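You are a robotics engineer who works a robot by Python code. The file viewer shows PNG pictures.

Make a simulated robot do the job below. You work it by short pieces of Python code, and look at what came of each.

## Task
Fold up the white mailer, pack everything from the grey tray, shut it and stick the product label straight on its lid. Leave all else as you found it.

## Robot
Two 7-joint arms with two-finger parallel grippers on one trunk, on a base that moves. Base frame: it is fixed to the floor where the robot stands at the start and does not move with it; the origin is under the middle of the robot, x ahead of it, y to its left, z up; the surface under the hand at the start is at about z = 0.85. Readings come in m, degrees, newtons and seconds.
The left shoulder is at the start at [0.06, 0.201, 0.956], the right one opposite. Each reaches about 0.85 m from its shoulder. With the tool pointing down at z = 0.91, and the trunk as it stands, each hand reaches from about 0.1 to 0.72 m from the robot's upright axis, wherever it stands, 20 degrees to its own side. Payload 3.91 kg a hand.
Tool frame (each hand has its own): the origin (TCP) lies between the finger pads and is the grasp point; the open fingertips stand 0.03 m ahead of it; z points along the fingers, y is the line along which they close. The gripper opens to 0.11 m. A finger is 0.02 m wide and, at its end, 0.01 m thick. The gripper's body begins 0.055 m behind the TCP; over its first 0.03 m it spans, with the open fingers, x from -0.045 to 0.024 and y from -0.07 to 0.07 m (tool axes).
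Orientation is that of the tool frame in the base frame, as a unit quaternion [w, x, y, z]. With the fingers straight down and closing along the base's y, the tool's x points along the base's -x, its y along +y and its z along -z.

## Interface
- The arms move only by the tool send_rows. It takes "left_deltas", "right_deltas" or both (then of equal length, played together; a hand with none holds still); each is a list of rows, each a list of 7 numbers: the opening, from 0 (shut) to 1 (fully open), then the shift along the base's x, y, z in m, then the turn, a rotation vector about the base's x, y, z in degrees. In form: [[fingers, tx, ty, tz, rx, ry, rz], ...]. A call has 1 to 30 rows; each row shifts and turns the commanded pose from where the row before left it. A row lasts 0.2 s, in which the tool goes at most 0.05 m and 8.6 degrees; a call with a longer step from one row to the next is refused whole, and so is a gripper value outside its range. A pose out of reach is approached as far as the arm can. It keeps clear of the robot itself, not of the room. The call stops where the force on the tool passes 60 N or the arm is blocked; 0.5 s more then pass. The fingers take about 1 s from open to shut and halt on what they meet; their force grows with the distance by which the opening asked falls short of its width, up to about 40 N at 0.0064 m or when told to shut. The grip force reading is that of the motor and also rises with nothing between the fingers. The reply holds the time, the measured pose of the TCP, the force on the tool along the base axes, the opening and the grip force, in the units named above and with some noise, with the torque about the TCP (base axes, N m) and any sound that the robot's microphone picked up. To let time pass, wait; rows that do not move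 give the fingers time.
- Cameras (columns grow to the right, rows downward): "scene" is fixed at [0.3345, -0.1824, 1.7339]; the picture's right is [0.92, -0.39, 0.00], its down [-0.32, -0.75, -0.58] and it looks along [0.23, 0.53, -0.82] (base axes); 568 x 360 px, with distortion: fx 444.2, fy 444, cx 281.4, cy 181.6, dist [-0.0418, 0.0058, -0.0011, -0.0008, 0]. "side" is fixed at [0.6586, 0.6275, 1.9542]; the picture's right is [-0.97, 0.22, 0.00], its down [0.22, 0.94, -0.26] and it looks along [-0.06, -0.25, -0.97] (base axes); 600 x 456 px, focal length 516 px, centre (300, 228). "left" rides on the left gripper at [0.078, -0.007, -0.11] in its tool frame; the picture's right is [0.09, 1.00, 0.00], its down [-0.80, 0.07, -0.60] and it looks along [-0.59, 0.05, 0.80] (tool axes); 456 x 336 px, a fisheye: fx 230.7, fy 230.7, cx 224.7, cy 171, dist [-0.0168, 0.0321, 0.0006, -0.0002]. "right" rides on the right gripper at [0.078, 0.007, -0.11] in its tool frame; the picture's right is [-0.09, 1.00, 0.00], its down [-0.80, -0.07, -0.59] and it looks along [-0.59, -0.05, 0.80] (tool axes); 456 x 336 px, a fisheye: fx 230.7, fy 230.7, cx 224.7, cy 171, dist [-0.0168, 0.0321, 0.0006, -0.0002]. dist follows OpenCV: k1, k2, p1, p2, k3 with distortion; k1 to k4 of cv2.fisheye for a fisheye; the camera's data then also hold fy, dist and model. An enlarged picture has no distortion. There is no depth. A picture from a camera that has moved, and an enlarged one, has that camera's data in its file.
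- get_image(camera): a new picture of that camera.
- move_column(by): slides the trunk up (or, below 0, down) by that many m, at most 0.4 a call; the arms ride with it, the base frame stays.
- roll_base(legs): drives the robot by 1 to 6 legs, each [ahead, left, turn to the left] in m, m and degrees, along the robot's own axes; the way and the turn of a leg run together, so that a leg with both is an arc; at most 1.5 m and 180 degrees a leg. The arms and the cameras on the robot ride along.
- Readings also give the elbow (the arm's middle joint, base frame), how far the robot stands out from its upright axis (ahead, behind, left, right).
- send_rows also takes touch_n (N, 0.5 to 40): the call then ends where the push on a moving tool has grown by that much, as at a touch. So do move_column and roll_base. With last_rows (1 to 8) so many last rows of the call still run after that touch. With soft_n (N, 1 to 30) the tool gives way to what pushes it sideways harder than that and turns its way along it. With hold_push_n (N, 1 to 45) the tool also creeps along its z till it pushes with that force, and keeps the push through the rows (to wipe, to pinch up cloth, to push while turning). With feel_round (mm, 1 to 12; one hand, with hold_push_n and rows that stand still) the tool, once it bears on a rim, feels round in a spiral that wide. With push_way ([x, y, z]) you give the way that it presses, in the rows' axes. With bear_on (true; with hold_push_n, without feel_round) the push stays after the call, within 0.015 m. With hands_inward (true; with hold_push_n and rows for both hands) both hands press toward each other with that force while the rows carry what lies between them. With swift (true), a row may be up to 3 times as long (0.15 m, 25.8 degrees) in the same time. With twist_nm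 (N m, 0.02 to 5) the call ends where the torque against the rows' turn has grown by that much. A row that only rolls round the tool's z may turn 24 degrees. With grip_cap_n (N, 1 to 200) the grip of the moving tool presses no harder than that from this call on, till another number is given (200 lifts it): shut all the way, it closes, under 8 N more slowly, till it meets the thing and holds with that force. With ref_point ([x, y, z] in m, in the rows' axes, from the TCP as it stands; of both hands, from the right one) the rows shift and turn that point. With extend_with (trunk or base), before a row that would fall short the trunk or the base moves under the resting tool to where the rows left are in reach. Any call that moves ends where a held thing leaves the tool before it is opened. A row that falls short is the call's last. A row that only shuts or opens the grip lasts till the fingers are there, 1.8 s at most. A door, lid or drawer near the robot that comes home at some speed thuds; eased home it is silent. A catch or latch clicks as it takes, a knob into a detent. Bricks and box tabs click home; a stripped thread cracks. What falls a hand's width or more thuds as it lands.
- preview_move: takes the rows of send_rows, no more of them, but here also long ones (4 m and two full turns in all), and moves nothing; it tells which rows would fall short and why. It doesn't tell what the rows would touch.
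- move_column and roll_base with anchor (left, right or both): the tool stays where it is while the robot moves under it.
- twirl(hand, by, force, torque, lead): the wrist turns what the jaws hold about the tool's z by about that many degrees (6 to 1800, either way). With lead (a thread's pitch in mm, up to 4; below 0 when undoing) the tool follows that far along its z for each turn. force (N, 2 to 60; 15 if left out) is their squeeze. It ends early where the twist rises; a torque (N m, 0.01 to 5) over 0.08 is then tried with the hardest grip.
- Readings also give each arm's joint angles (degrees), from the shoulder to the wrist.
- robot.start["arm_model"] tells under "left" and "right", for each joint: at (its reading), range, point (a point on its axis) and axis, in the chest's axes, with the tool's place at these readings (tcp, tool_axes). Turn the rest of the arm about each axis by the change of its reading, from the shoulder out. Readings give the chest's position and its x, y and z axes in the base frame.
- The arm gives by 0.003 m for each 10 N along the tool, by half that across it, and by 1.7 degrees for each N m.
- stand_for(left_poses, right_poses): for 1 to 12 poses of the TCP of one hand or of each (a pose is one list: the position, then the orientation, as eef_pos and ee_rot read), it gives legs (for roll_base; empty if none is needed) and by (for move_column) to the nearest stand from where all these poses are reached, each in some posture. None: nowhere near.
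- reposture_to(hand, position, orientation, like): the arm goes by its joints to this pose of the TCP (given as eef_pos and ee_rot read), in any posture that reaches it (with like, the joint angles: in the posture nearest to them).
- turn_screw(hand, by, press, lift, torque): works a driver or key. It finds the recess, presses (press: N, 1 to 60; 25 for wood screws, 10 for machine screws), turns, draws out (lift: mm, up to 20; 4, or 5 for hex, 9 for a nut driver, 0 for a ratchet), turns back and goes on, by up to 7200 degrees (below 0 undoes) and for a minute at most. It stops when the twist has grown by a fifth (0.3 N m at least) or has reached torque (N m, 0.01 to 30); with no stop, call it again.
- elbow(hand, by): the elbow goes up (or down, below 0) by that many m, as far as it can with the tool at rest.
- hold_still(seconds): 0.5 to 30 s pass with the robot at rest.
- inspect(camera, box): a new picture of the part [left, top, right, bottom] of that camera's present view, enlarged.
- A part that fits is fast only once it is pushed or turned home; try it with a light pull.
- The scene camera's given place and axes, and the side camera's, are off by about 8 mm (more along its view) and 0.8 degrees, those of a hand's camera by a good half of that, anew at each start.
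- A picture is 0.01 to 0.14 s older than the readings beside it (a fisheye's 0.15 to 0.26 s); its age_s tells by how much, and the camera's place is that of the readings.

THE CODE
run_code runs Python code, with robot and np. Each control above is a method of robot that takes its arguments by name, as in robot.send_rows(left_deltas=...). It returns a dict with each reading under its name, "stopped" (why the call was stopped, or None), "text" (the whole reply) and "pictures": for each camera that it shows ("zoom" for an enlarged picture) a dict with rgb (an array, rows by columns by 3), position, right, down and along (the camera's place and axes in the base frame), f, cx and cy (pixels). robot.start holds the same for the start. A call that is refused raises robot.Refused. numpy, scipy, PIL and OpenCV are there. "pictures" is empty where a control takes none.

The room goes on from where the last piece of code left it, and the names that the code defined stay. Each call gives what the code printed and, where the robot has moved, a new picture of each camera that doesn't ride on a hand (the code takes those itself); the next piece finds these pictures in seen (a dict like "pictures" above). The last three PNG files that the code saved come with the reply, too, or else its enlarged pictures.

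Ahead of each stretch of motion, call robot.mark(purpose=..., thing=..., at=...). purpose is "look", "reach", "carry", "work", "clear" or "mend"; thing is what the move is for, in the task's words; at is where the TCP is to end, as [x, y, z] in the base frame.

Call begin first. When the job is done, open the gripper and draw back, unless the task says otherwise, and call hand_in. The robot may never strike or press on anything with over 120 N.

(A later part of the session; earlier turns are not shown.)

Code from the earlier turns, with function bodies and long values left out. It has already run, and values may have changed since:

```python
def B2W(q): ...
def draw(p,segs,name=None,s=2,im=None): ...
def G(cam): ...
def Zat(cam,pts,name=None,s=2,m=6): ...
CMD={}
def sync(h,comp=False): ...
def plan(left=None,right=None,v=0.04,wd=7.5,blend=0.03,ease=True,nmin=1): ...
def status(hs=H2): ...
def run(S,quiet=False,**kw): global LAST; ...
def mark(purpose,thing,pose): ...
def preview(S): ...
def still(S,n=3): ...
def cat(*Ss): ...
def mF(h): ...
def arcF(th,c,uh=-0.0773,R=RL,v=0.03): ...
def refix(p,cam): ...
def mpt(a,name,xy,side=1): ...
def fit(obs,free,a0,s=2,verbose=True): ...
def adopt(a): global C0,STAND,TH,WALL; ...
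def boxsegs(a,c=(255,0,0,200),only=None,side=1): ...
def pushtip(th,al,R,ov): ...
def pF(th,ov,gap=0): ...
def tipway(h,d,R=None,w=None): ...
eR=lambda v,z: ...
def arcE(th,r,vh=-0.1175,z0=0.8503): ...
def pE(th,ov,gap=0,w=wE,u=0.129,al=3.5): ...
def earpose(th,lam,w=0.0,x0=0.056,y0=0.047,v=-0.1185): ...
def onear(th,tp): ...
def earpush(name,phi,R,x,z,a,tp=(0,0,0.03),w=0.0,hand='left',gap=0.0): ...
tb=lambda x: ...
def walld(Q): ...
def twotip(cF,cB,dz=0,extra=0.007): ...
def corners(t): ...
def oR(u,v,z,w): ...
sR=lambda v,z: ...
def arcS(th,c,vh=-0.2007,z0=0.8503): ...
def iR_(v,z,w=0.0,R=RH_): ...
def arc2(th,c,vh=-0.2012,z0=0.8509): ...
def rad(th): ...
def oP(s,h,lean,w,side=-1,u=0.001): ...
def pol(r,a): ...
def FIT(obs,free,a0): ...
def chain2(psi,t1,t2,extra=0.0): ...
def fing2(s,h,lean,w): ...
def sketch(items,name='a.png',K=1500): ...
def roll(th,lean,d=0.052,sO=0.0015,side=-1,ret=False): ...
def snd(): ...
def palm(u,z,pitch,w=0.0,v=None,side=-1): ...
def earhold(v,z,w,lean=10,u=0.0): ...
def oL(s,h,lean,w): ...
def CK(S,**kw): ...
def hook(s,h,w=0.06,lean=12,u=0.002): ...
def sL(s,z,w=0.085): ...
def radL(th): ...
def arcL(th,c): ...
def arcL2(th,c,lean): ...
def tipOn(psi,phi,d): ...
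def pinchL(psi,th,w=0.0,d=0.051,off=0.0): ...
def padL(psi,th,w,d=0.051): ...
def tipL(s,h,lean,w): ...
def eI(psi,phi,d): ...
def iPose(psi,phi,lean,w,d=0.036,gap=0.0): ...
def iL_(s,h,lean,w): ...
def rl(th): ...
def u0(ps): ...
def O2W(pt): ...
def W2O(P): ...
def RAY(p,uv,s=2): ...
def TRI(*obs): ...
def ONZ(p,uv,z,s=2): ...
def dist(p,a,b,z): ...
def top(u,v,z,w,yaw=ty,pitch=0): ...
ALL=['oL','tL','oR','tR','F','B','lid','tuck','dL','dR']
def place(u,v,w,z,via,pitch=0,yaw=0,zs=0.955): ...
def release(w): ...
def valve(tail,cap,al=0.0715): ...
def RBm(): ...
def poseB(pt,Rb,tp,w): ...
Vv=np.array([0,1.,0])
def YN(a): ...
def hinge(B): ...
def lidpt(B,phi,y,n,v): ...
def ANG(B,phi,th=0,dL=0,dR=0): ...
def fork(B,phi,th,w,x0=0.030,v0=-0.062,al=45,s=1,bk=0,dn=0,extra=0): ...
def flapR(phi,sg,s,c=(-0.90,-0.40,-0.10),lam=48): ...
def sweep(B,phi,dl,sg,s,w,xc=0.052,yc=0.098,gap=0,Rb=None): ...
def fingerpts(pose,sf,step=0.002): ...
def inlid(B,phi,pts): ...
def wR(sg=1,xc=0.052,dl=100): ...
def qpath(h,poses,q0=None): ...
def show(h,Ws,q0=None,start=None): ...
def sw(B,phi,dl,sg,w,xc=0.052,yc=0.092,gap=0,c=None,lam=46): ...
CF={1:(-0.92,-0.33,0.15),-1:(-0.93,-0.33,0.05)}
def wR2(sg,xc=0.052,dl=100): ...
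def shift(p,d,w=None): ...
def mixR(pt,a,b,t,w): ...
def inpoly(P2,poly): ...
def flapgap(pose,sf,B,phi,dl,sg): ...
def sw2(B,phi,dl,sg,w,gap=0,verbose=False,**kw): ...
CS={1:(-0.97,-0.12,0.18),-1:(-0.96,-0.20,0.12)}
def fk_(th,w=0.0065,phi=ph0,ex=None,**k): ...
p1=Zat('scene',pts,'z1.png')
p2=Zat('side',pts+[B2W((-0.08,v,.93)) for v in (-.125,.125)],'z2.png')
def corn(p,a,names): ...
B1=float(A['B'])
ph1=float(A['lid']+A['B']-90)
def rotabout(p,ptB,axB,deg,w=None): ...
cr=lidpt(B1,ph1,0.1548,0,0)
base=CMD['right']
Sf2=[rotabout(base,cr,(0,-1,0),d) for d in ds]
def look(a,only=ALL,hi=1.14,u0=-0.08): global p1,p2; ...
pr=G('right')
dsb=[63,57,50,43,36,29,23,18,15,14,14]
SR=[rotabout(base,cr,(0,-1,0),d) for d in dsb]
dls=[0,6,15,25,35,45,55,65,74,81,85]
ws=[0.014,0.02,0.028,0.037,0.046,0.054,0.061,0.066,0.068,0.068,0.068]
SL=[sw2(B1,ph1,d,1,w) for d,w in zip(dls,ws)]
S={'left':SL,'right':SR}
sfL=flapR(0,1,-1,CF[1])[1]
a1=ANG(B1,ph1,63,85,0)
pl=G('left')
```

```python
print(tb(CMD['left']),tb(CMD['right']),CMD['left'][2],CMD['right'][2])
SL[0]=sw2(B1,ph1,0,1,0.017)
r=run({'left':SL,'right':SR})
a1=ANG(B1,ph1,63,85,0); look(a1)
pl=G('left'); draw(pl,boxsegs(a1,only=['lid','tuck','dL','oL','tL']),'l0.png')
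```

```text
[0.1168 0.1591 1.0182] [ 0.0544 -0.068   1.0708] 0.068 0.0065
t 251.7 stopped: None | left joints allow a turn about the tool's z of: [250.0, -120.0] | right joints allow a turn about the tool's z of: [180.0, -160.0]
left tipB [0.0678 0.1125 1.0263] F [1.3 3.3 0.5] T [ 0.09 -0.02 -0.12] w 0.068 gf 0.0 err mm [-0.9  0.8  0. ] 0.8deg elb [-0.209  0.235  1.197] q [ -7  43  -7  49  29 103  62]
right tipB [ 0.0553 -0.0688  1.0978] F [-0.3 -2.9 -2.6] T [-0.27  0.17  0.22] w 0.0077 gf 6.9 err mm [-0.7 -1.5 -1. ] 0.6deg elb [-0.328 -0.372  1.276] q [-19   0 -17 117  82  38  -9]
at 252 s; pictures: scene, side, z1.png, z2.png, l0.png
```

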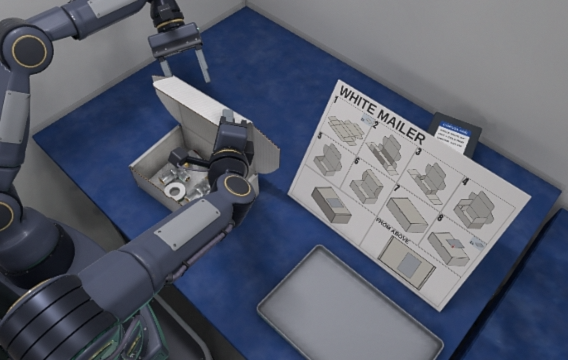

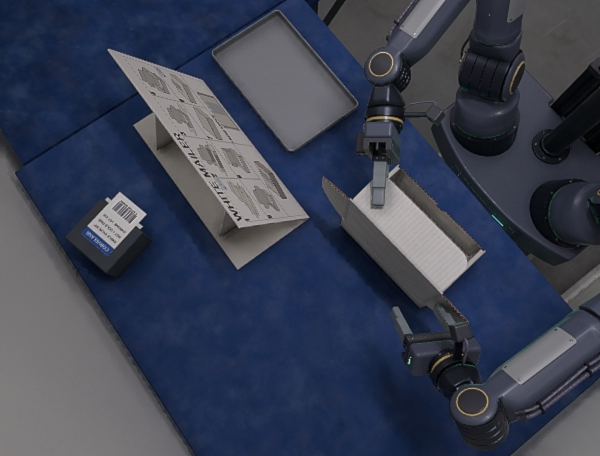

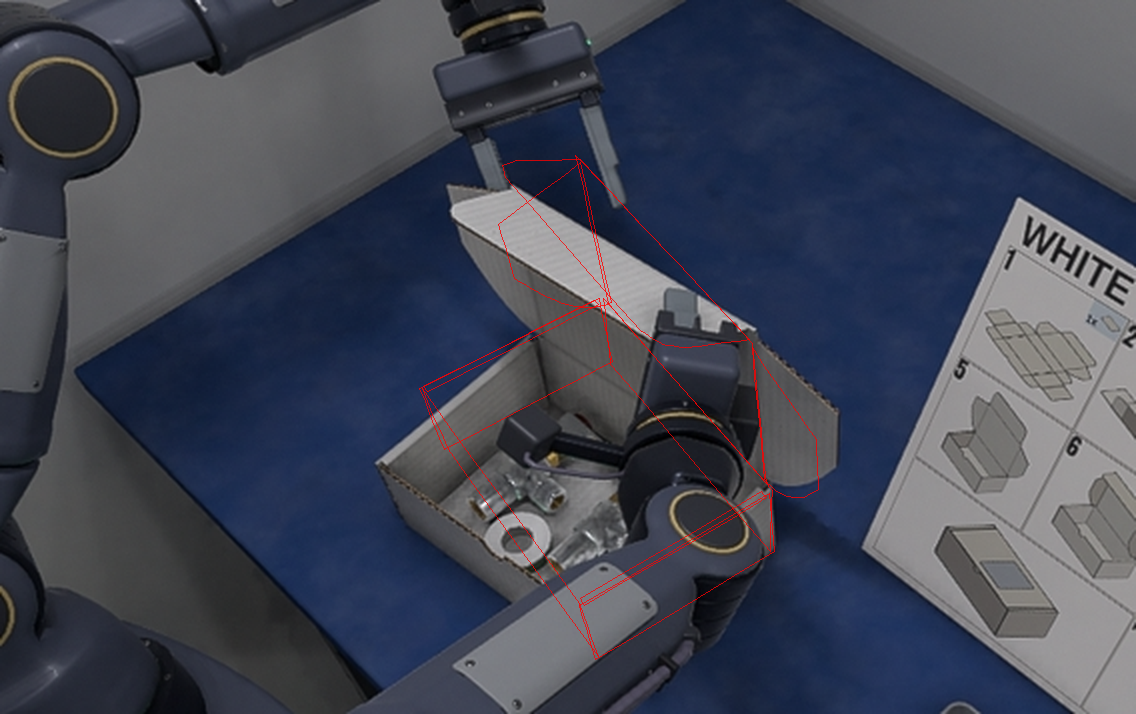

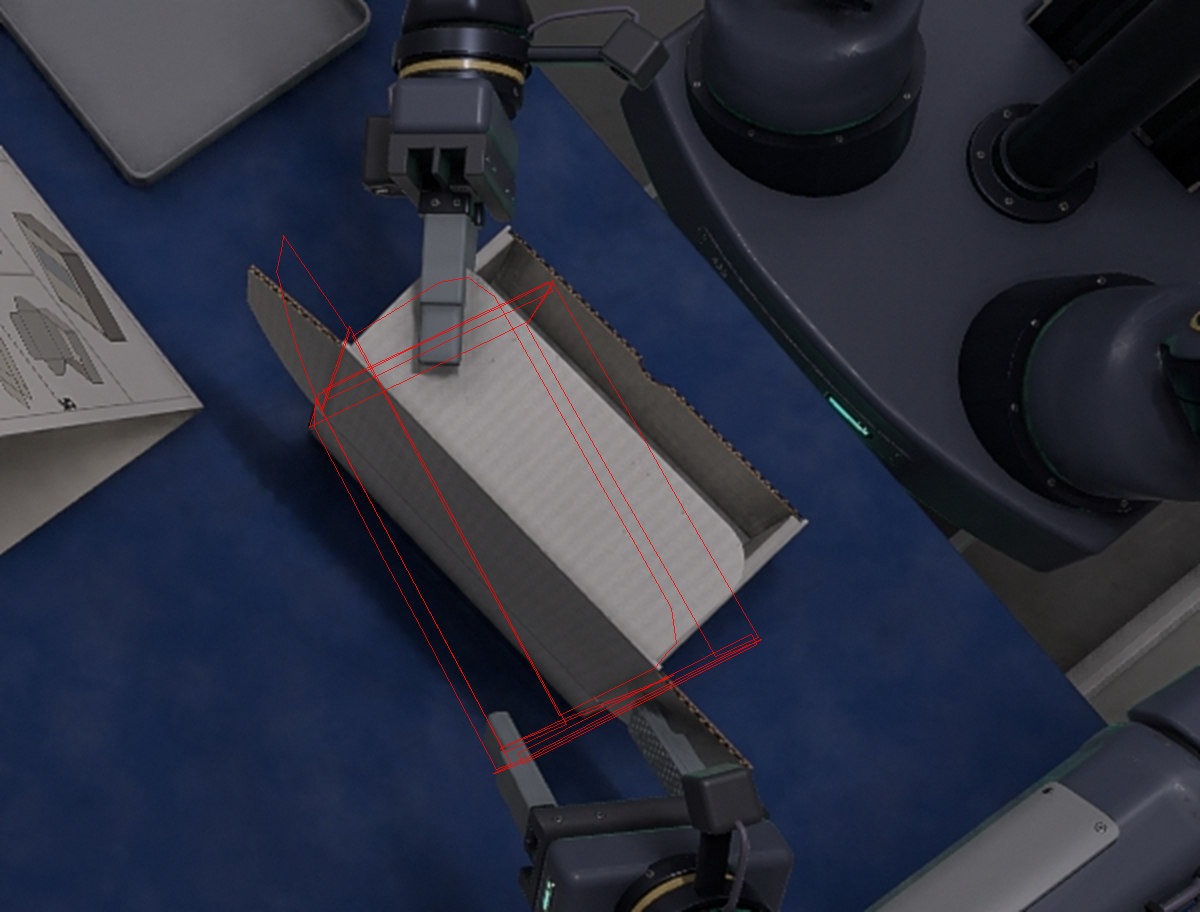

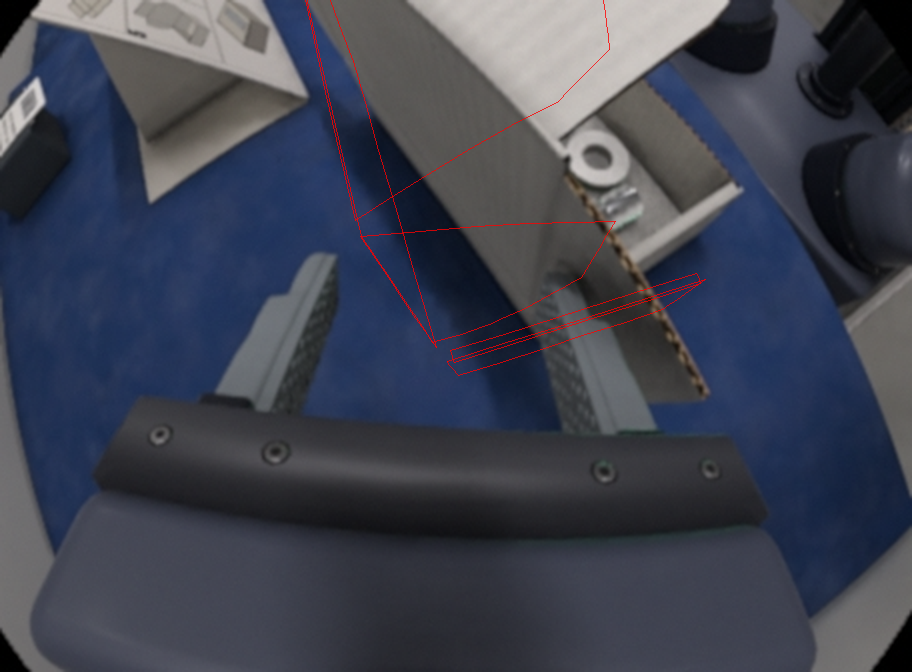

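```python
obs=[(p2,(509,227),'oR',(0.078,-0.0803)),(p2,(808,521),'oL',(0.078,0.0803)),(p2,(250,267),'dR',(0.07,0.1245)),(p2,(248,298),'dR',(0.07,0.069)),
(p2,(753,768),'dL',(0.07,-0.1245)),(p2,(345,345),'lid',(0.1548,-0.1125)),(p2,(658,668),'lid',(0.1548,0.1125)),(p2,(744,552),'tuck',(0.0723,0.087)),
(p1,(376,463),'oL',(0.078,0.0803)),(p1,(533,335),'oL',(0.078,-0.0803)),(p1,(836,466),'dR',(0.07,0.069)),(p1,(837,409),'dR',(0.07,0.1245)),(p1,(447,185),'dL',(0.07,-0.1245)),(p1,(513,185),'lid',(0.1548,0.1125)),(p1,(405,525),'oL',(0,0.0803)),(p1,(452,209),'tuck',(0.066,0.102))]
a0=ANG(B1,ph1,63,10,0); a0.update(rot=15.,du=-0.03,dv=-0.02)
a2=FIT(obs,['du','dv','rot','B','lid','tuck','dL'],a0)
draw(p1,boxsegs(a2,only=ALL),'z1.png'); draw(p2,boxsegs(a2,only=ALL),'z2.png')
```

```text
{'du': -29.05, 'dv': -21.63, 'rot': 15.61, 'B': 84.95, 'lid': 2.36, 'tuck': 66.49, 'dL': 6.47} res mm [3.9 1.4 1.5 1.9 1.6 1.3 3.  9.  1.1 1.8 0.5 2.7 0.7 1.  1.3 1.1]
at 252 s; pictures: z1.png, z2.png
```

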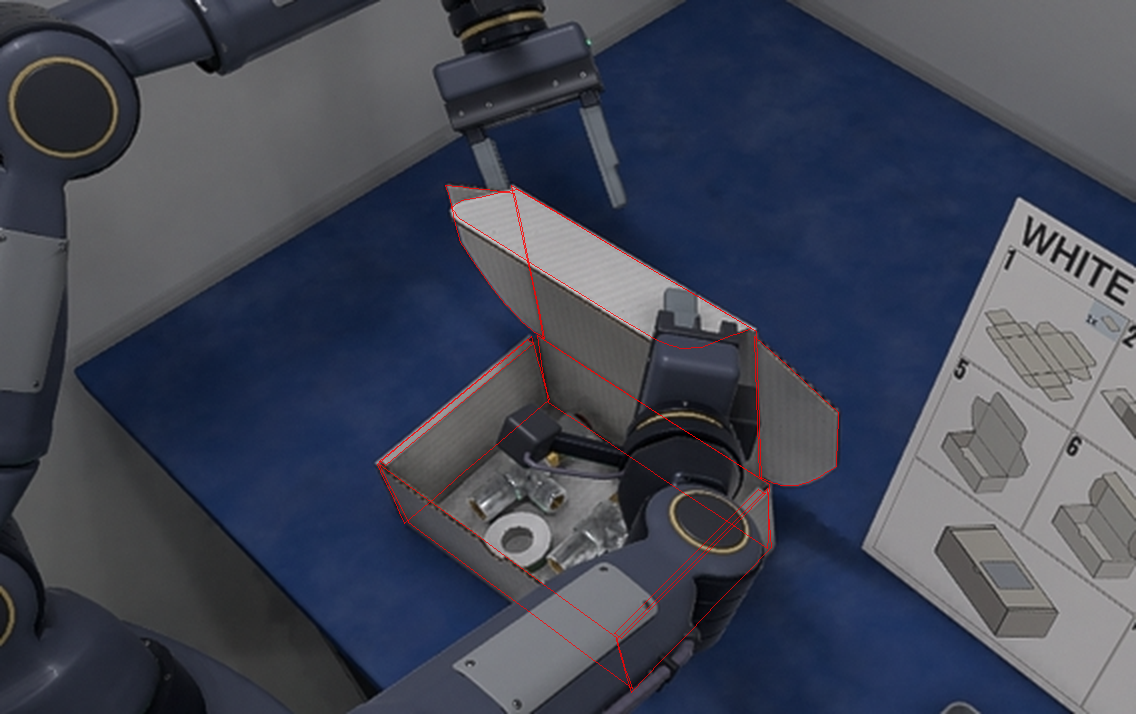

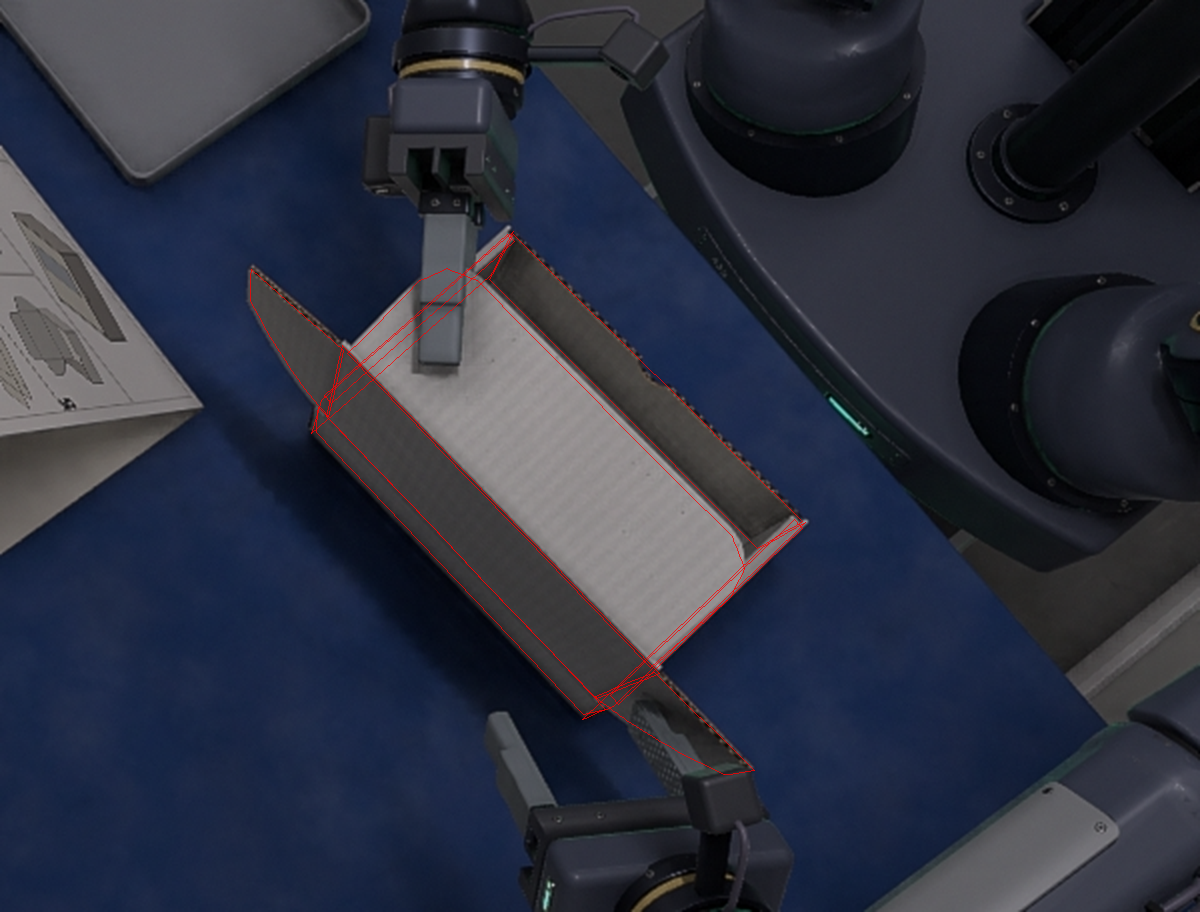

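```python
A=adopt(a2) or a2
B1=float(A['B']); ph1=float(A['lid']+A['B']-90); print(B1,ph1); status()
def ffork(B,phi,dl,sg,w,x0=0.030,y0=0.082,be=47,bk=0,ex=0,dy=0):
    Y,N=YN(phi); O=sg*Vv; d=np.radians(dl); f=O*np.cos(d)+N*np.sin(d); m=-N*np.cos(d)+O*np.sin(d)
    pt=lidpt(B,phi,y0+dy,0,sg*0.111)+x0*f+0.02*np.sin(np.radians(ex))*m
    d=np.radians(dl+ex); f=O*np.cos(d)+N*np.sin(d); b=np.radians(be)
    z=-(f*np.cos(b)+Y*np.sin(b)); x=-f*np.sin(b)+Y*np.cos(b); y=np.cross(z,x)
    return poseB(pt-bk*z,np.stack([x,y,z],1),(0,0,0.03),w)
phn=-4.5
cl=CMD['left']; crr=CMD['right']
def backz(p,d,w=None): return (p[0]-d*p[1][:,2],p[1],p[2] if w is None else w)
preL=ffork(B1,phn,0,1,0.04,bk=0.075); preR=ffork(B1,phn,0,-1,0.04,bk=0.075)
print(tb(cl),tb(preL),tb(crr),tb(preR))
q=inlid(B1,ph1,fingerpts(cl,sfL)); k=np.argmax(q[:,1]); print(q[k])
l1=shift(backz(cl,0.006),(0.010,0,0),0.06); l2=shift(backz(cl,0.055),(0.004,0.035,0),0.045)
WLl=[l1,l2,shift(preL,(0.0,0.012,0.0)),ffork(B1,phn,0,1,0.04,bk=0.066)]
r1=(crr[0],crr[1],0.022); r2=backz(crr,0.068,0.03)
WRr=[backz(crr,0.004,0.022),r2,shift(preR,(-0.005,-0.008,0.012)),ffork(B1,phn,0,-1,0.04,bk=0.066)]
S=plan(left=WLl,right=WRr,v=0.03,wd=8.0,blend=0.015)
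print(CK(S,ang=ANG(B1,-3.5,60,0,0)))
for i in range(len(S['left'])): print(i,tb(S['left'][i]),round(S['left'][i][2],3),tb(S['right'][i]),round(S['right'][i][2],3))
dl2=[0,8,16,24,32,40,48,56,64,72,80,88,94,98]
S2={h:[ffork(B1,phn,d,sg,0.005,ex=min(4,d/5)) for d in dl2] for h,sg in(('left',1),('right',-1))}
St={h:S[h]+[ffork(B1,phn,0,sg,0.01,bk=0.03)]+S2[h] for h,sg in(('left',1),('right',-1))}
n0=len(S['left'])+1
print(CK(St,ang=lambda i:ANG(B1,phn,60,*(2*[dl2[max(0,i-n0)]])),skip=('dL','dR')))
print(len(St['left'])); print(preview({h:St[h][:n0:2]+St[h][n0:] for h in St}))
```

```text
box frame [0.3791 0.4324 0.    ] 28.66740677600459
84.95366181478515 -2.6880705633501805
left tipB [0.1294 0.1032 1.0263] F [2.1 2.8 0.5] T [ 0.08 -0.04 -0.12] w 0.068 gf 0.0 err mm [-0.7  1.   0. ] 0.8deg elb [-0.104  0.295  1.197] q [ -7  43  -7  49  29 103  62]
right tipB [ 0.0686 -0.0681  1.0978] F [-1.  -2.7 -2.6] T [-0.21  0.24  0.22] w 0.0077 gf 6.9 err mm [-1.1 -1.3 -1. ] 0.6deg elb [-0.383 -0.257  1.276] q [-19   0 -17 117  82  38  -9]
[0.1303 0.1019 1.0264] [0.0966 0.1921 1.065 ] [ 0.0696 -0.0667  1.0991] [ 0.0966 -0.1921  1.065 ]
[0.0978 0.0005 0.122 ]
14 rows {'left -ikerr': (-0.0044, 4), 'left jmargin': (1.0, (4, 6)), 'left wall': (0.0361, 11), 'left stand': (0.2717, 0), 'left table': (0.1655, 0), 'left dL': (0.008, 0), 'right -ikerr': (-0.0001, 3), 'right jmargin': (5.4273, (12, 6)), 'right wall': (0.4114, 13), 'right stand': (0.0954, 13), 'right table': (0.1993, 13), 'right tuck': (0.0007, 0), 'hand-hand': (0.1805, 0), 'arm-arm': (0.2928, 13)}
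{'left': array([-2, 22, -8, 71, 26, 90, 90]), 'right': array([ -4,  35, -22,  51,  34, 107,  79])}
0 [0.1382 0.1049 1.0293] 0.063 [ 0.0677 -0.0686  1.0996] 0.016
1 [0.1442 0.1193 1.0373] 0.057 [ 0.0493 -0.0862  1.1044] 0.025
2 [0.1465 0.1351 1.0453] 0.053 [ 0.0295 -0.1056  1.1095] 0.029
3 [0.1488 0.1509 1.0533] 0.05 [ 0.0295 -0.1212  1.1071] 0.031
4 [0.1499 0.1668 1.0611] 0.046 [ 0.0373 -0.13    1.1026] 0.032
5 [0.1439 0.1764 1.0643] 0.044 [ 0.0449 -0.1387  1.0983] 0.033
6 [0.137  0.1806 1.0647] 0.044 [ 0.0522 -0.1474  1.0942] 0.034
7 [0.1301 0.1844 1.0648] 0.043 [ 0.0592 -0.1561  1.0905] 0.035
8 [0.1232 0.1883 1.0649] 0.042 [ 0.066  -0.1649  1.087 ] 0.036
9 [0.1163 0.1923 1.065 ] 0.042 [ 0.0726 -0.1738  1.0839] 0.037
10 [0.1094 0.1964 1.065 ] 0.041 [ 0.079  -0.1826  1.0812] 0.038
11 [0.1024 0.1997 1.0647] 0.041 [ 0.0854 -0.1914  1.0788] 0.039
12 [0.0963 0.1944 1.0615] 0.04 [ 0.0932 -0.1943  1.0696] 0.04
13 [0.096  0.186  1.0585] 0.04 [ 0.096  -0.186   1.0585] 0.04
29 rows {'left -ikerr': (-0.0044, 4), 'left jmargin': (1.0, (4, 6)), 'left wall': (0.0361, 11), 'left stand': (0.2717, 0), 'left table': (0.1526, 15), 'right -ikerr': (-0.0002, 23), 'right jmargin': (1.0, (24, 7)), 'right wall': (0.4114, 13), 'right stand': (0.0781, 15), 'right table': (0.1526, 15), 'right tuck': (0.0008, 0), 'hand-hand': (0.0304, 28), 'arm-arm': (-0.0951, 28)}
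{'left': array([ -91,   78, -114,  105,   57,   63,  171]), 'right': array([-93,  49, -99, 108,  34,  41, 171])}
29
preview: every row is in reach
None
at 252 s; pictures: scene, side
```

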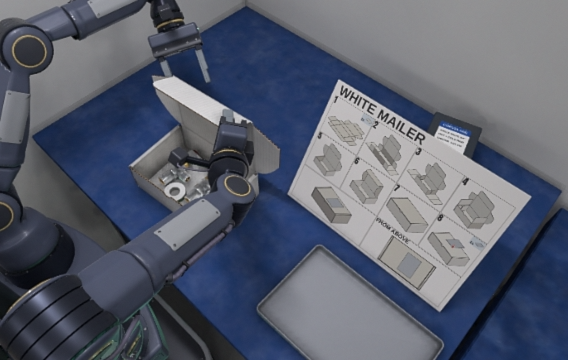

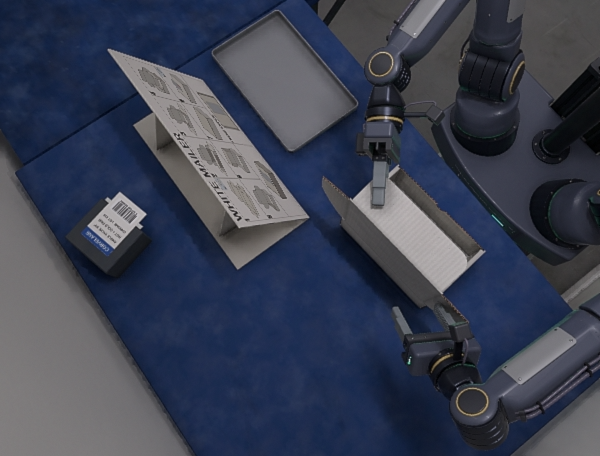

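```python
for be in (50,40,30):
    for h,sg,q0 in (('left',1,[-2,22,-8,71,26,90,90]),('right',-1,[-4,35,-22,51,34,107,79])):
        print(h,be)
        show(h,[('d%d'%d,ffork(B1,phn,d,sg,0.005,be=be)) for d in (0,30,50,65,75,85)],q0=np.array(q0,float),start=ffork(B1,phn,0,sg,0.04,bk=0.066))
```

```text
left 50
  d0 [-7 24 -7 79 24 79 92] 0.0 elb [-0.2   0.34  1.25]
  d30 [-17  10 -11  98  17  54 121] 0.0 elb [-0.27  0.35  1.28]
  d50 [-27   5 -12 106  -3  41 158] 0.0 elb [-0.3   0.36  1.28]
  d65 [-92  15 -79 109   2  37 171] 0.0 elb [-0.34  0.29  1.29]
  d75 [-98  29 -89 109  16  38 171] 0.0 elb [-0.36  0.21  1.29]
  d85 [-98  45 -96 108  31  44 171] 0.0 elb [-0.38  0.12  1.26]
right 50
  d0 [-10  33 -23  64  30  95  78] 0.0 elb [-0.2  -0.23  1.23]
  d30 [-22  17 -29  87  27  68 101] 0.0 elb [-0.28 -0.23  1.27]
  d50 [-34   9 -33  98  16  51 128] 0.0 elb [-0.33 -0.23  1.28]
  d65 [-44   6 -34 104  -2  42 157] 0.0001 elb [-0.35 -0.24  1.28]
  d75 [-78  10 -68 106  -5  39 171] 0.0 elb [-0.36 -0.21  1.29]
  d85 [-91  24 -86 107  10  38 171] 0.0 elb [-0.37 -0.12  1.29]
left 40
  d0 [-1 24 -6 82 33 78 84] 0.0 elb [-0.19  0.35  1.25]
  d30 [-10   7  -9 104  30  48 107] 0.0 elb [-0.29  0.36  1.28]
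  d50 [-19   1  -7 114   7  28 147] 0.0 elb [-0.32  0.37  1.28]
  d65 [-24   0  -2 117 -33  26 171] 0.0004 elb [-0.33  0.37  1.28]
  d75 [-106   27  -95  118   16   23  171] 0.0 elb [-0.38  0.22  1.29]
  d85 [-104   44  -97  116   31   28  171] 0.0 elb [-0.4   0.13  1.26]
right 40
  d0 [ -5  34 -20  66  38  96  74] 0.0 elb [-0.19 -0.24  1.23]
  d30 [-15  16 -26  92  38  65  91] 0.0 elb [-0.29 -0.24  1.27]
  d50 [-26   5 -27 105  27  42 115] 0.0 elb [-0.35 -0.25  1.28]
  d65 [-34   1 -25 112   3  28 151] 0.0 elb [-0.38 -0.26  1.28]
  d75 [-51   0 -36 115 -24  26 171] 0.0002 elb [-0.38 -0.26  1.28]
  d85 [-101   22  -94  116    9   23  171] 0.0 elb [-0.39 -0.14  1.29]
left 30
  d0 [ 4 24 -5 85 43 79 76] 0.0001 elb [-0.19  0.36  1.24]
  d30 [ -2   6  -6 110  48  45  89] 0.0 elb [-0.29  0.37  1.27]
  d50 [ -9  -1  -1 121  37  18 116] 0.0 elb [-0.34  0.37  1.27]
  d65 [ 59 -10  75 126   0   7 171] 0.0 elb [-0.36  0.33  1.29]
  d75 [ 69 -25  83 126  16   7 171] 0.0 elb [-0.39  0.24  1.29]
  d85 [ 72 -42  84 124  32  12 171] 0.0 elb [-0.42  0.15  1.27]
right 30
  d0 [  0  35 -18  68  46  98  71] 0.0001 elb [-0.18 -0.26  1.22]
  d30 [ -8  15 -23  97  49  65  80] 0.0 elb [-0.29 -0.25  1.27]
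  d50 [-17   4 -22 112  47  38  94] 0.0 elb [-0.36 -0.26  1.28]
  d65 [-22  -2 -17 120  28  16 124] 0.0 elb [-0.39 -0.26  1.27]
  d75 [ 49  -5  59 123  -8   9 171] 0.0 elb [-0.4  -0.24  1.28]
  d85 [ 72 -19  82 124   8   6 171] 0.0 elb [-0.4  -0.15  1.29]
at 252 s; pictures: none, as the robot has not moved
```

```python
XC,YC=0.057,0.079
def sw3(B,phi,dl,sg,w,gap=0,phiR=0,t=None,verbose=False,xc=None,yc=None):
    c1=np.array(CF[sg]); c0=np.array(CS[sg]); t=np.clip(dl/85,0,1) if t is None else t
    Rb=flapR(phiR,sg,-1,c0+(c1-c0)*t,46)
    p=sweep(B,phi,dl,sg,-1,w,XC if xc is None else xc,YC if yc is None else yc,0,Rb=Rb)
    g,xy,m=flapgap(p,Rb[1],B,phi,dl,sg)
    if verbose: print(dl,phi,'gap',round(g,4),np.round(xy,3))
    return shift(p,(gap-g)*m)
CF={1:(-0.93,-0.32,0.08),-1:(-0.93,-0.32,0.10)}; CS={1:(-0.97,-0.18,0.10),-1:(-0.97,-0.12,0.16)}
fL=sw3(B1,phn,0,1,0.05,gap=0.009,verbose=True); fR=sw3(B1,phn,0,-1,0.02,gap=0.009,verbose=True)
print(tb(fL),tb(fR))
WLl=[shift(cl,(0.006,0.008,0),0.06),mixR((0.142,0.14,1.015),cl,fL,0.75,0.052),fL]
WRr=[backz(crr,0.004,0.022),backz(crr,0.066,0.028),mixR((0.085,-0.205,1.065),crr,fR,0.7,0.02),mixR((0.125,-0.195,1.03),crr,fR,0.92,0.02),fR]
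S=plan(left=WLl,right=WRr,v=0.035,wd=8.0,blend=0.018)
print(CK(S,ang=ANG(B1,-3.5,60,0,0)))
for i in range(len(S['left'])): print(i,tb(S['left'][i]),round(S['left'][i][2],3),tb(S['right'][i]),round(S['right'][i][2],3))
print(CK({'right':S['right'][3:]},ang=ANG(B1,-4.5,55,0,0)))
print(preview(S))
```

```text
0 -4.5 gap -0.0059 [0.067 0.1  ]
0 -4.5 gap -0.0081 [0.07  0.102]
[0.145  0.1626 1.0085] [ 0.1325 -0.1662  1.0077]
12 rows {'left -ikerr': (-0.0001, 10), 'left jmargin': (12.1849, (0, 6)), 'left wall': (0.0617, 11), 'left stand': (0.2715, 0), 'left table': (0.1479, 11), 'left lid': (0.0114, 0), 'left dL': (0.0024, 0), 'right -ikerr': (-0.0001, 3), 'right jmargin': (18.0843, (11, 6)), 'right wall': (0.3956, 11), 'right stand': (0.0465, 11), 'right table': (0.1475, 11), 'right tuck': (0.0008, 0), 'hand-hand': (0.1779, 0), 'arm-arm': (0.2928, 11), 'right dR': (0.0112, 9)}
{'left': array([ -3,  33, -13,  66,  33,  87,  71]), 'right': array([ -5,  39, -26,  56,  40,  97,  60])}
0 [0.1326 0.105  1.0264] 0.065 [ 0.0677 -0.0686  1.0996] 0.016
1 [0.1358 0.1114 1.0253] 0.061 [ 0.0467 -0.0887  1.1051] 0.025
2 [0.1372 0.1161 1.0238] 0.059 [ 0.0284 -0.1135  1.1083] 0.027
3 [0.1382 0.1203 1.0224] 0.057 [ 0.0372 -0.1317  1.1005] 0.026
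4 [0.139  0.1243 1.0209] 0.056 [ 0.0482 -0.1475  1.0922] 0.025
5 [0.1398 0.1284 1.0194] 0.055 [ 0.0588 -0.1634  1.0842] 0.024
6 [0.1406 0.1327 1.0178] 0.054 [ 0.0691 -0.1794  1.0765] 0.022
7 [0.1414 0.1374 1.0161] 0.053 [ 0.0794 -0.1952  1.069 ] 0.021
8 [0.1423 0.1428 1.0144] 0.052 [ 0.0943 -0.2023  1.0567] 0.02
9 [0.1432 0.1495 1.0123] 0.051 [ 0.1157 -0.197   1.0379] 0.02
10 [0.1444 0.1581 1.0098] 0.05 [ 0.1293 -0.1786  1.0173] 0.02
11 [0.145  0.1626 1.0085] 0.05 [ 0.1325 -0.1662  1.0077] 0.02
9 rows {'right -ikerr': (-0.0, 8), 'right jmargin': (17.9068, (8, 6)), 'right wall': (0.3956, 8), 'right stand': (0.0465, 8), 'right table': (0.1475, 8), 'hand-hand': (0.23, 8), 'arm-arm': (0.2928, 8), 'right dR': (0.0103, 8)}
{'right': array([ -6,  39, -27,  56,  41,  97,  60])}
preview: every row is in reach
None
at 252 s; pictures: scene, side
```

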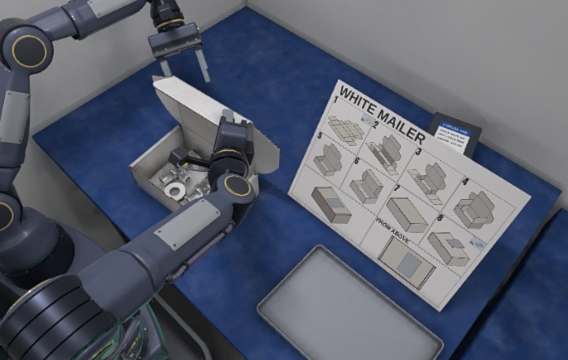

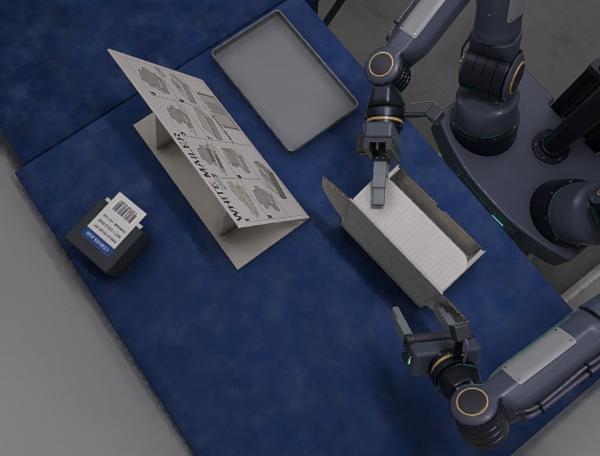

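```python
mark('mend','mailer lid: both dust flaps',fR)
S0={'left':[S['left'][0]]+S['left'][:4],'right':[(crr[0],crr[1],0.022),(S['right'][0][0],S['right'][0][1],0.025)]+S['right'][1:4]}
r=run(S0)
a1=ANG(B1,-4,58,0,0); look(a1)
```

```text
t 254.3 stopped: None | left joints allow a turn about the tool's z of: [260.0, -110.0] | right joints allow a turn about the tool's z of: [160.0, -180.0]
left tipB [0.1387 0.1213 1.0229] F [ 0.8 -0.8 -0.7] T [0.01 0.   0.03] w 0.0567 gf 0.1 err mm [0.6 0.9 0.6] 0.3deg elb [-0.112  0.309  1.206] q [-6 41 -8 53 30 99 65]
right tipB [ 0.0365 -0.131   1.1007] F [-0.2  0.  -0.3] T [ 0.01 -0.    0.04] w 0.0264 gf 0.0 err mm [-0.7  0.6  0.1] 0.2deg elb [-0.41  -0.262  1.272] q [-12  -5 -21 112  59  51  14]
at 254 s; pictures: scene, side, z1.png, z2.png
```

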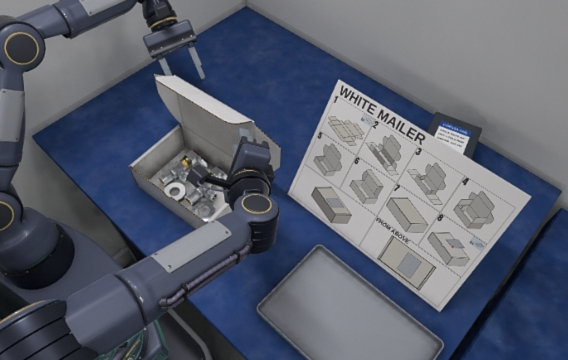

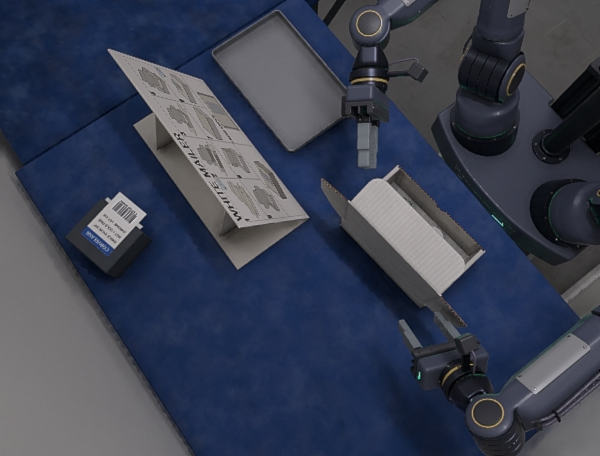

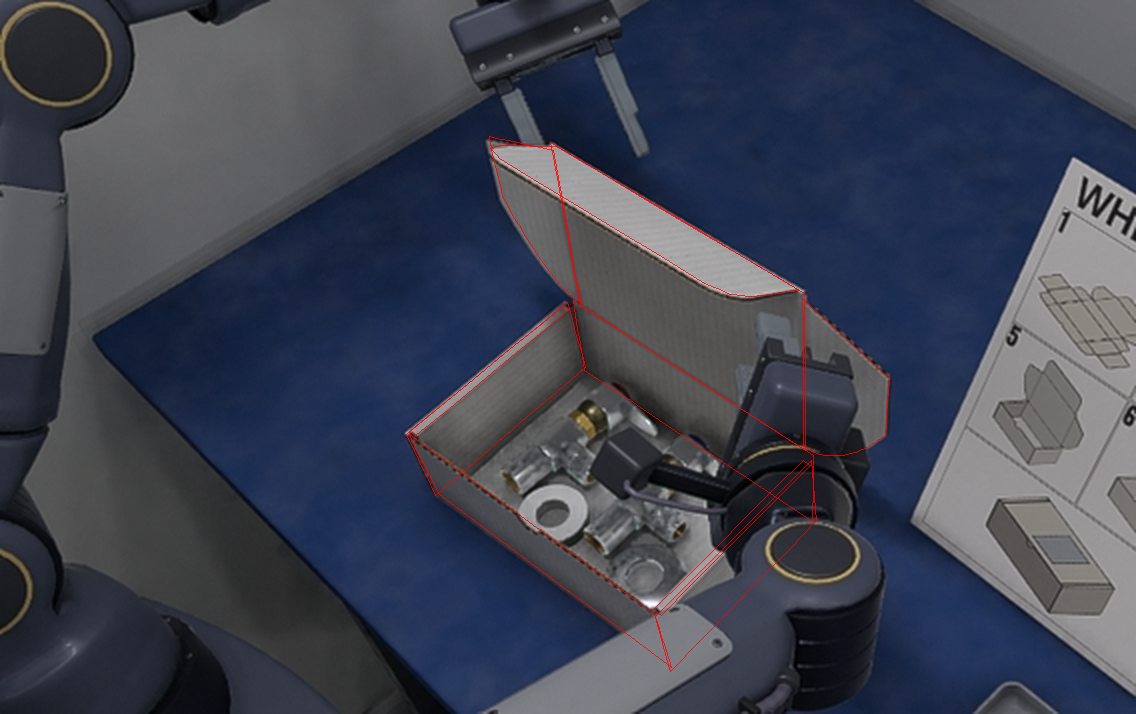

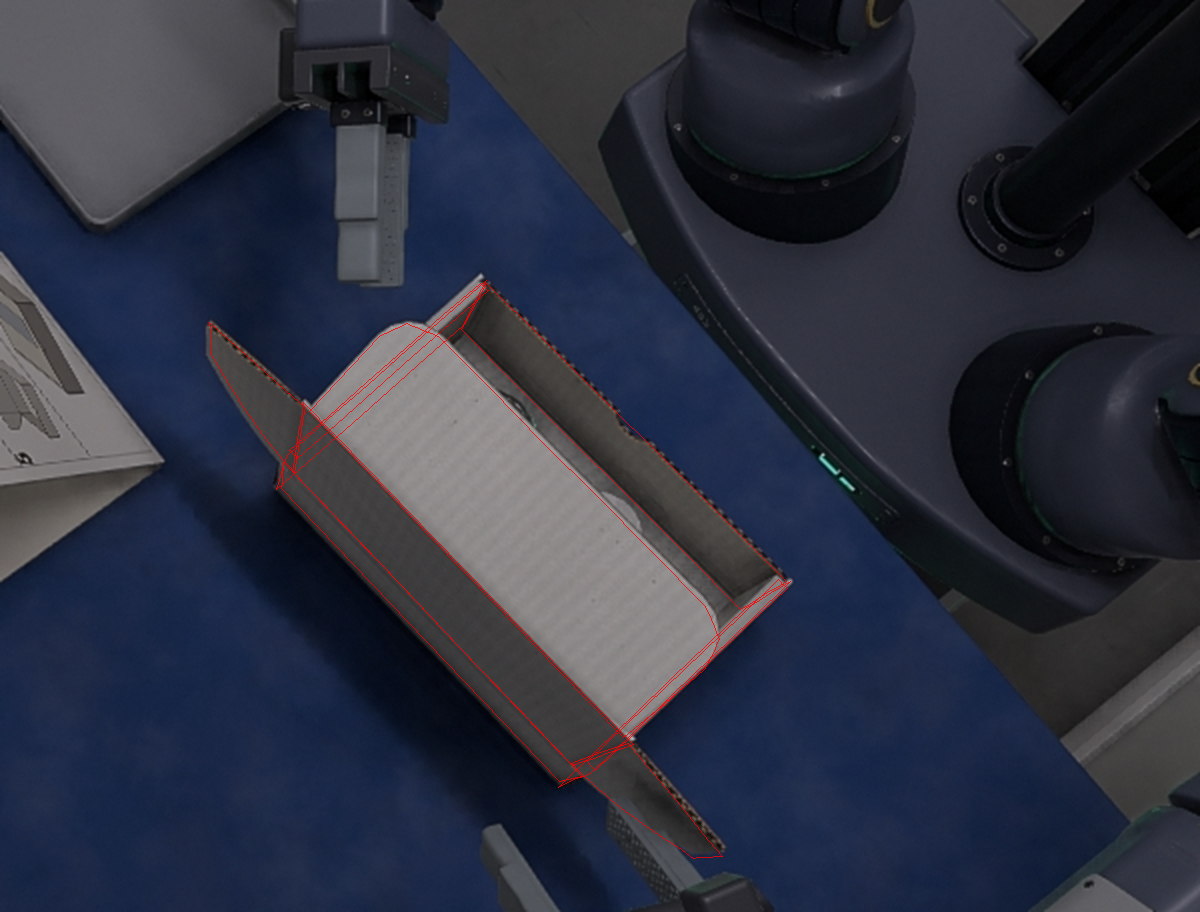

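```python
r=run({h:S[h][4:] for h in S})
sync('left'); sync('right')
a1=ANG(B1,-4,59,3,0); look(a1)
pr=G('right'); draw(pr,boxsegs(a1,only=['lid','tuck','dR','oR','tR']),'r0.png')
```

```text
t 256.5 stopped: None | left joints allow a turn about the tool's z of: [260.0, -110.0] | right joints allow a turn about the tool's z of: [120.0, -250.0]
left tipB [0.1446 0.163  1.0096] F [-0.   1.2 -0.6] T [ 0.   -0.01  0.01] w 0.0508 gf 0.0 err mm [-0.3  0.5  1.1] 0.2deg elb [-0.15   0.33   1.228] q [ -3  32 -12  66  32  87  71]
right tipB [ 0.1306 -0.1657  1.0078] F [ 0.7 -0.8  0.9] T [0.03 0.01 0.05] w 0.0201 gf 0.0 err mm [-2.1  0.5  0.1] 0.3deg elb [-0.173 -0.233  1.215] q [ -5  38 -25  58  39  96  60]
at 257 s; pictures: scene, side, z1.png, z2.png, r0.png
```

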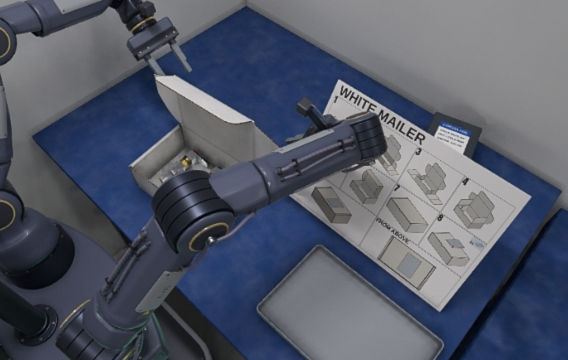

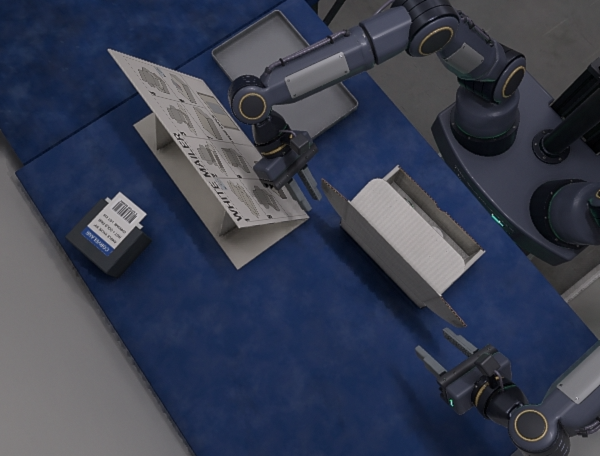

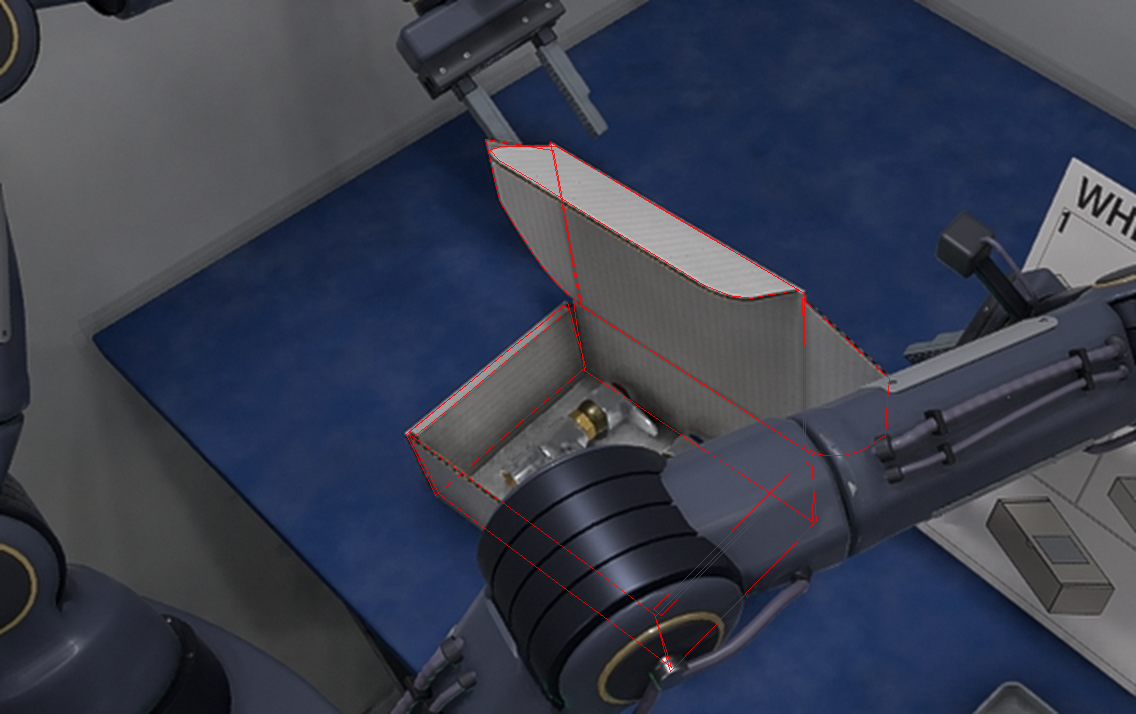

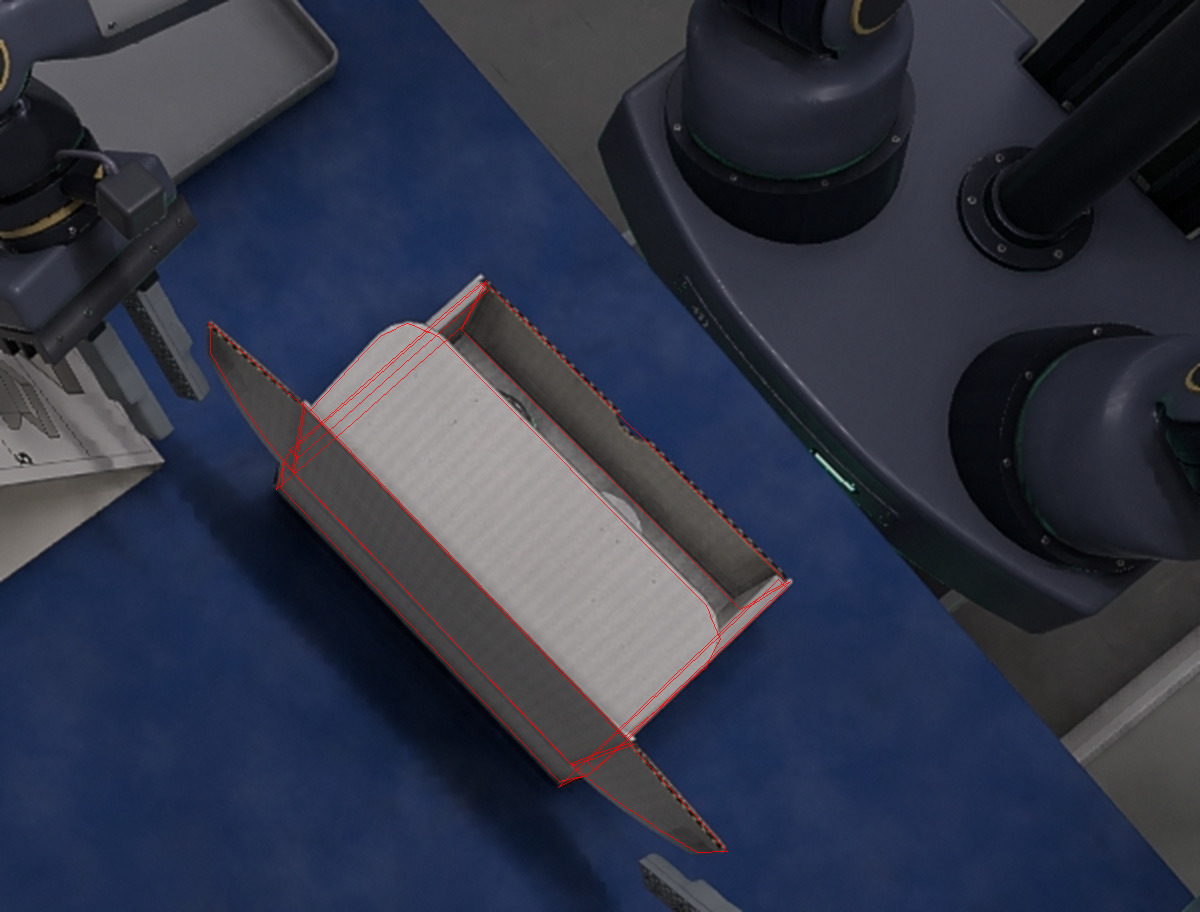

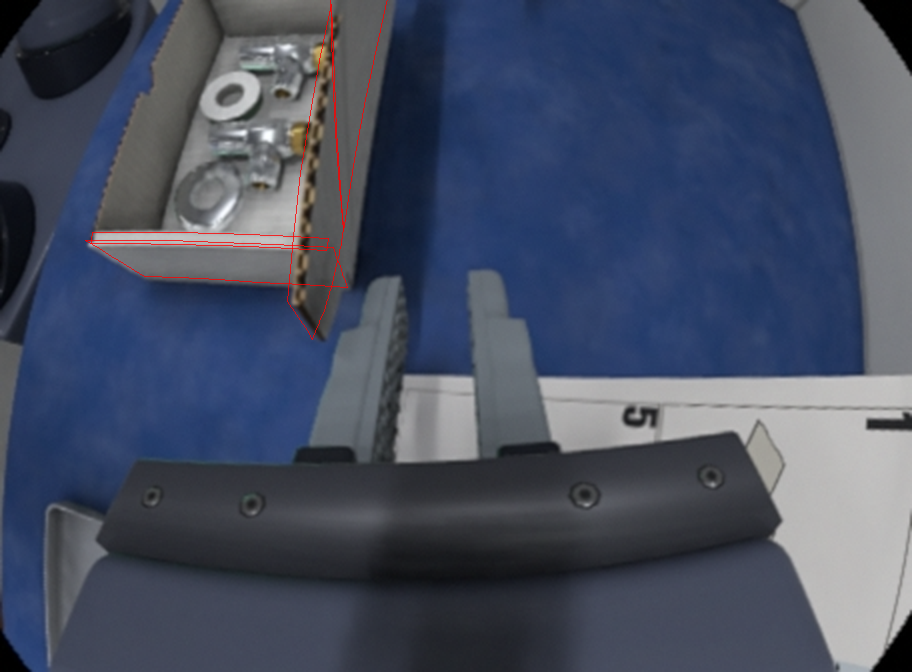

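```python
sched=[(0,-4,85),(5,2,86),(11,7.5,87),(18,12,88),(26,14.5,88),(34,13.5,88),(43,11,88)]
wl=[0.051,0.052,0.054,0.058,0.062,0.066,0.07]; wr=[0.024,0.032,0.042,0.052,0.06,0.066,0.07]
S={'left':[sw3(B,ph,d,1,w,verbose=True) for (d,ph,B),w in zip(sched,wl)],'right':[sw3(B,ph,d,-1,w) for (d,ph,B),w in zip(sched,wr)]}
print(CK(S,ang=lambda i:ANG(sched[i][2],sched[i][1],59,sched[i][0],sched[i][0]),skip=('dL','dR')))
for a,b in zip(S['left'],S['right']): print(tb(a),tb(b))
```

```text
0 -4 gap -0.0058 [0.067 0.1  ]
5 2 gap -0.0026 [0.068 0.101]
11 7.5 gap -0.0 [0.053 0.087]
18 12 gap 0.0 [0.053 0.087]
26 14.5 gap -0.0 [0.054 0.087]
34 13.5 gap -0.0 [0.056 0.087]
43 11 gap 0.0 [0.057 0.087]
7 rows {'left -ikerr': (-0.0002, 3), 'left jmargin': (29.3012, (0, 6)), 'left wall': (0.0629, 0), 'left stand': (0.3295, 6), 'left table': (0.1423, 5), 'right -ikerr': (-0.0001, 3), 'right jmargin': (18.4884, (6, 6)), 'right wall': (0.4036, 0), 'right stand': (0.0539, 0), 'right table': (0.1422, 5), 'hand-hand': (0.2643, 6), 'arm-arm': (0.2928, 6)}
{'left': array([ -6,  23, -12,  82,  31,  83,  67]), 'right': array([ -8,  32, -25,  69,  35,  97,  55])}
[0.1356 0.1625 1.0095] [ 0.1246 -0.1659  1.009 ]
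[0.118  0.1629 1.011 ] [ 0.1103 -0.1661  1.0113]
[0.1013 0.1622 1.0099] [ 0.0966 -0.1649  1.0109]
[0.0889 0.1606 1.0074] [ 0.0863 -0.1628  1.0088]
[0.08   0.1578 1.0044] [ 0.0794 -0.1596  1.0061]
[0.0761 0.1541 1.0035] [ 0.0765 -0.1557  1.0053]
[0.0736 0.1488 1.0039] [ 0.0739 -0.1502  1.0056]
at 257 s; pictures: none, as the robot has not moved
```

```python
mark('work','mailer lid: both dust flaps',S['right'][-1])
r=run(S)
a1=ANG(88,11,59,43,43); look(a1)
pr=G('right'); draw(pr,boxsegs(a1,only=['lid','tuck','dR','oR','tR']),'r0.png')
```

```text
t 258.4 stopped: None | left joints allow a turn about the tool's z of: [310.0, -110.0] | right joints allow a turn about the tool's z of: [130.0, -240.0]
left tipB [0.0731 0.1499 1.0047] F [ 3.3 -0.2  1.3] T [-0.    0.04 -0.02] w 0.0702 gf 0.1 err mm [-0.5  1.   0.8] 0.1deg elb [-0.199  0.338  1.254] q [ -6  23 -11  82  30  83  67]
right tipB [ 0.0762 -0.151   1.0052] F [ 1.4 -1.1  0.9] T [0.03 0.02 0.01] w 0.0698 gf 0.0 err mm [ 2.4 -1.  -0.6] 0.5deg elb [-0.202 -0.236  1.235] q [ -8  32 -24  68  36  97  55]
at 258 s; pictures: scene, side, z1.png, z2.png, r0.png
```

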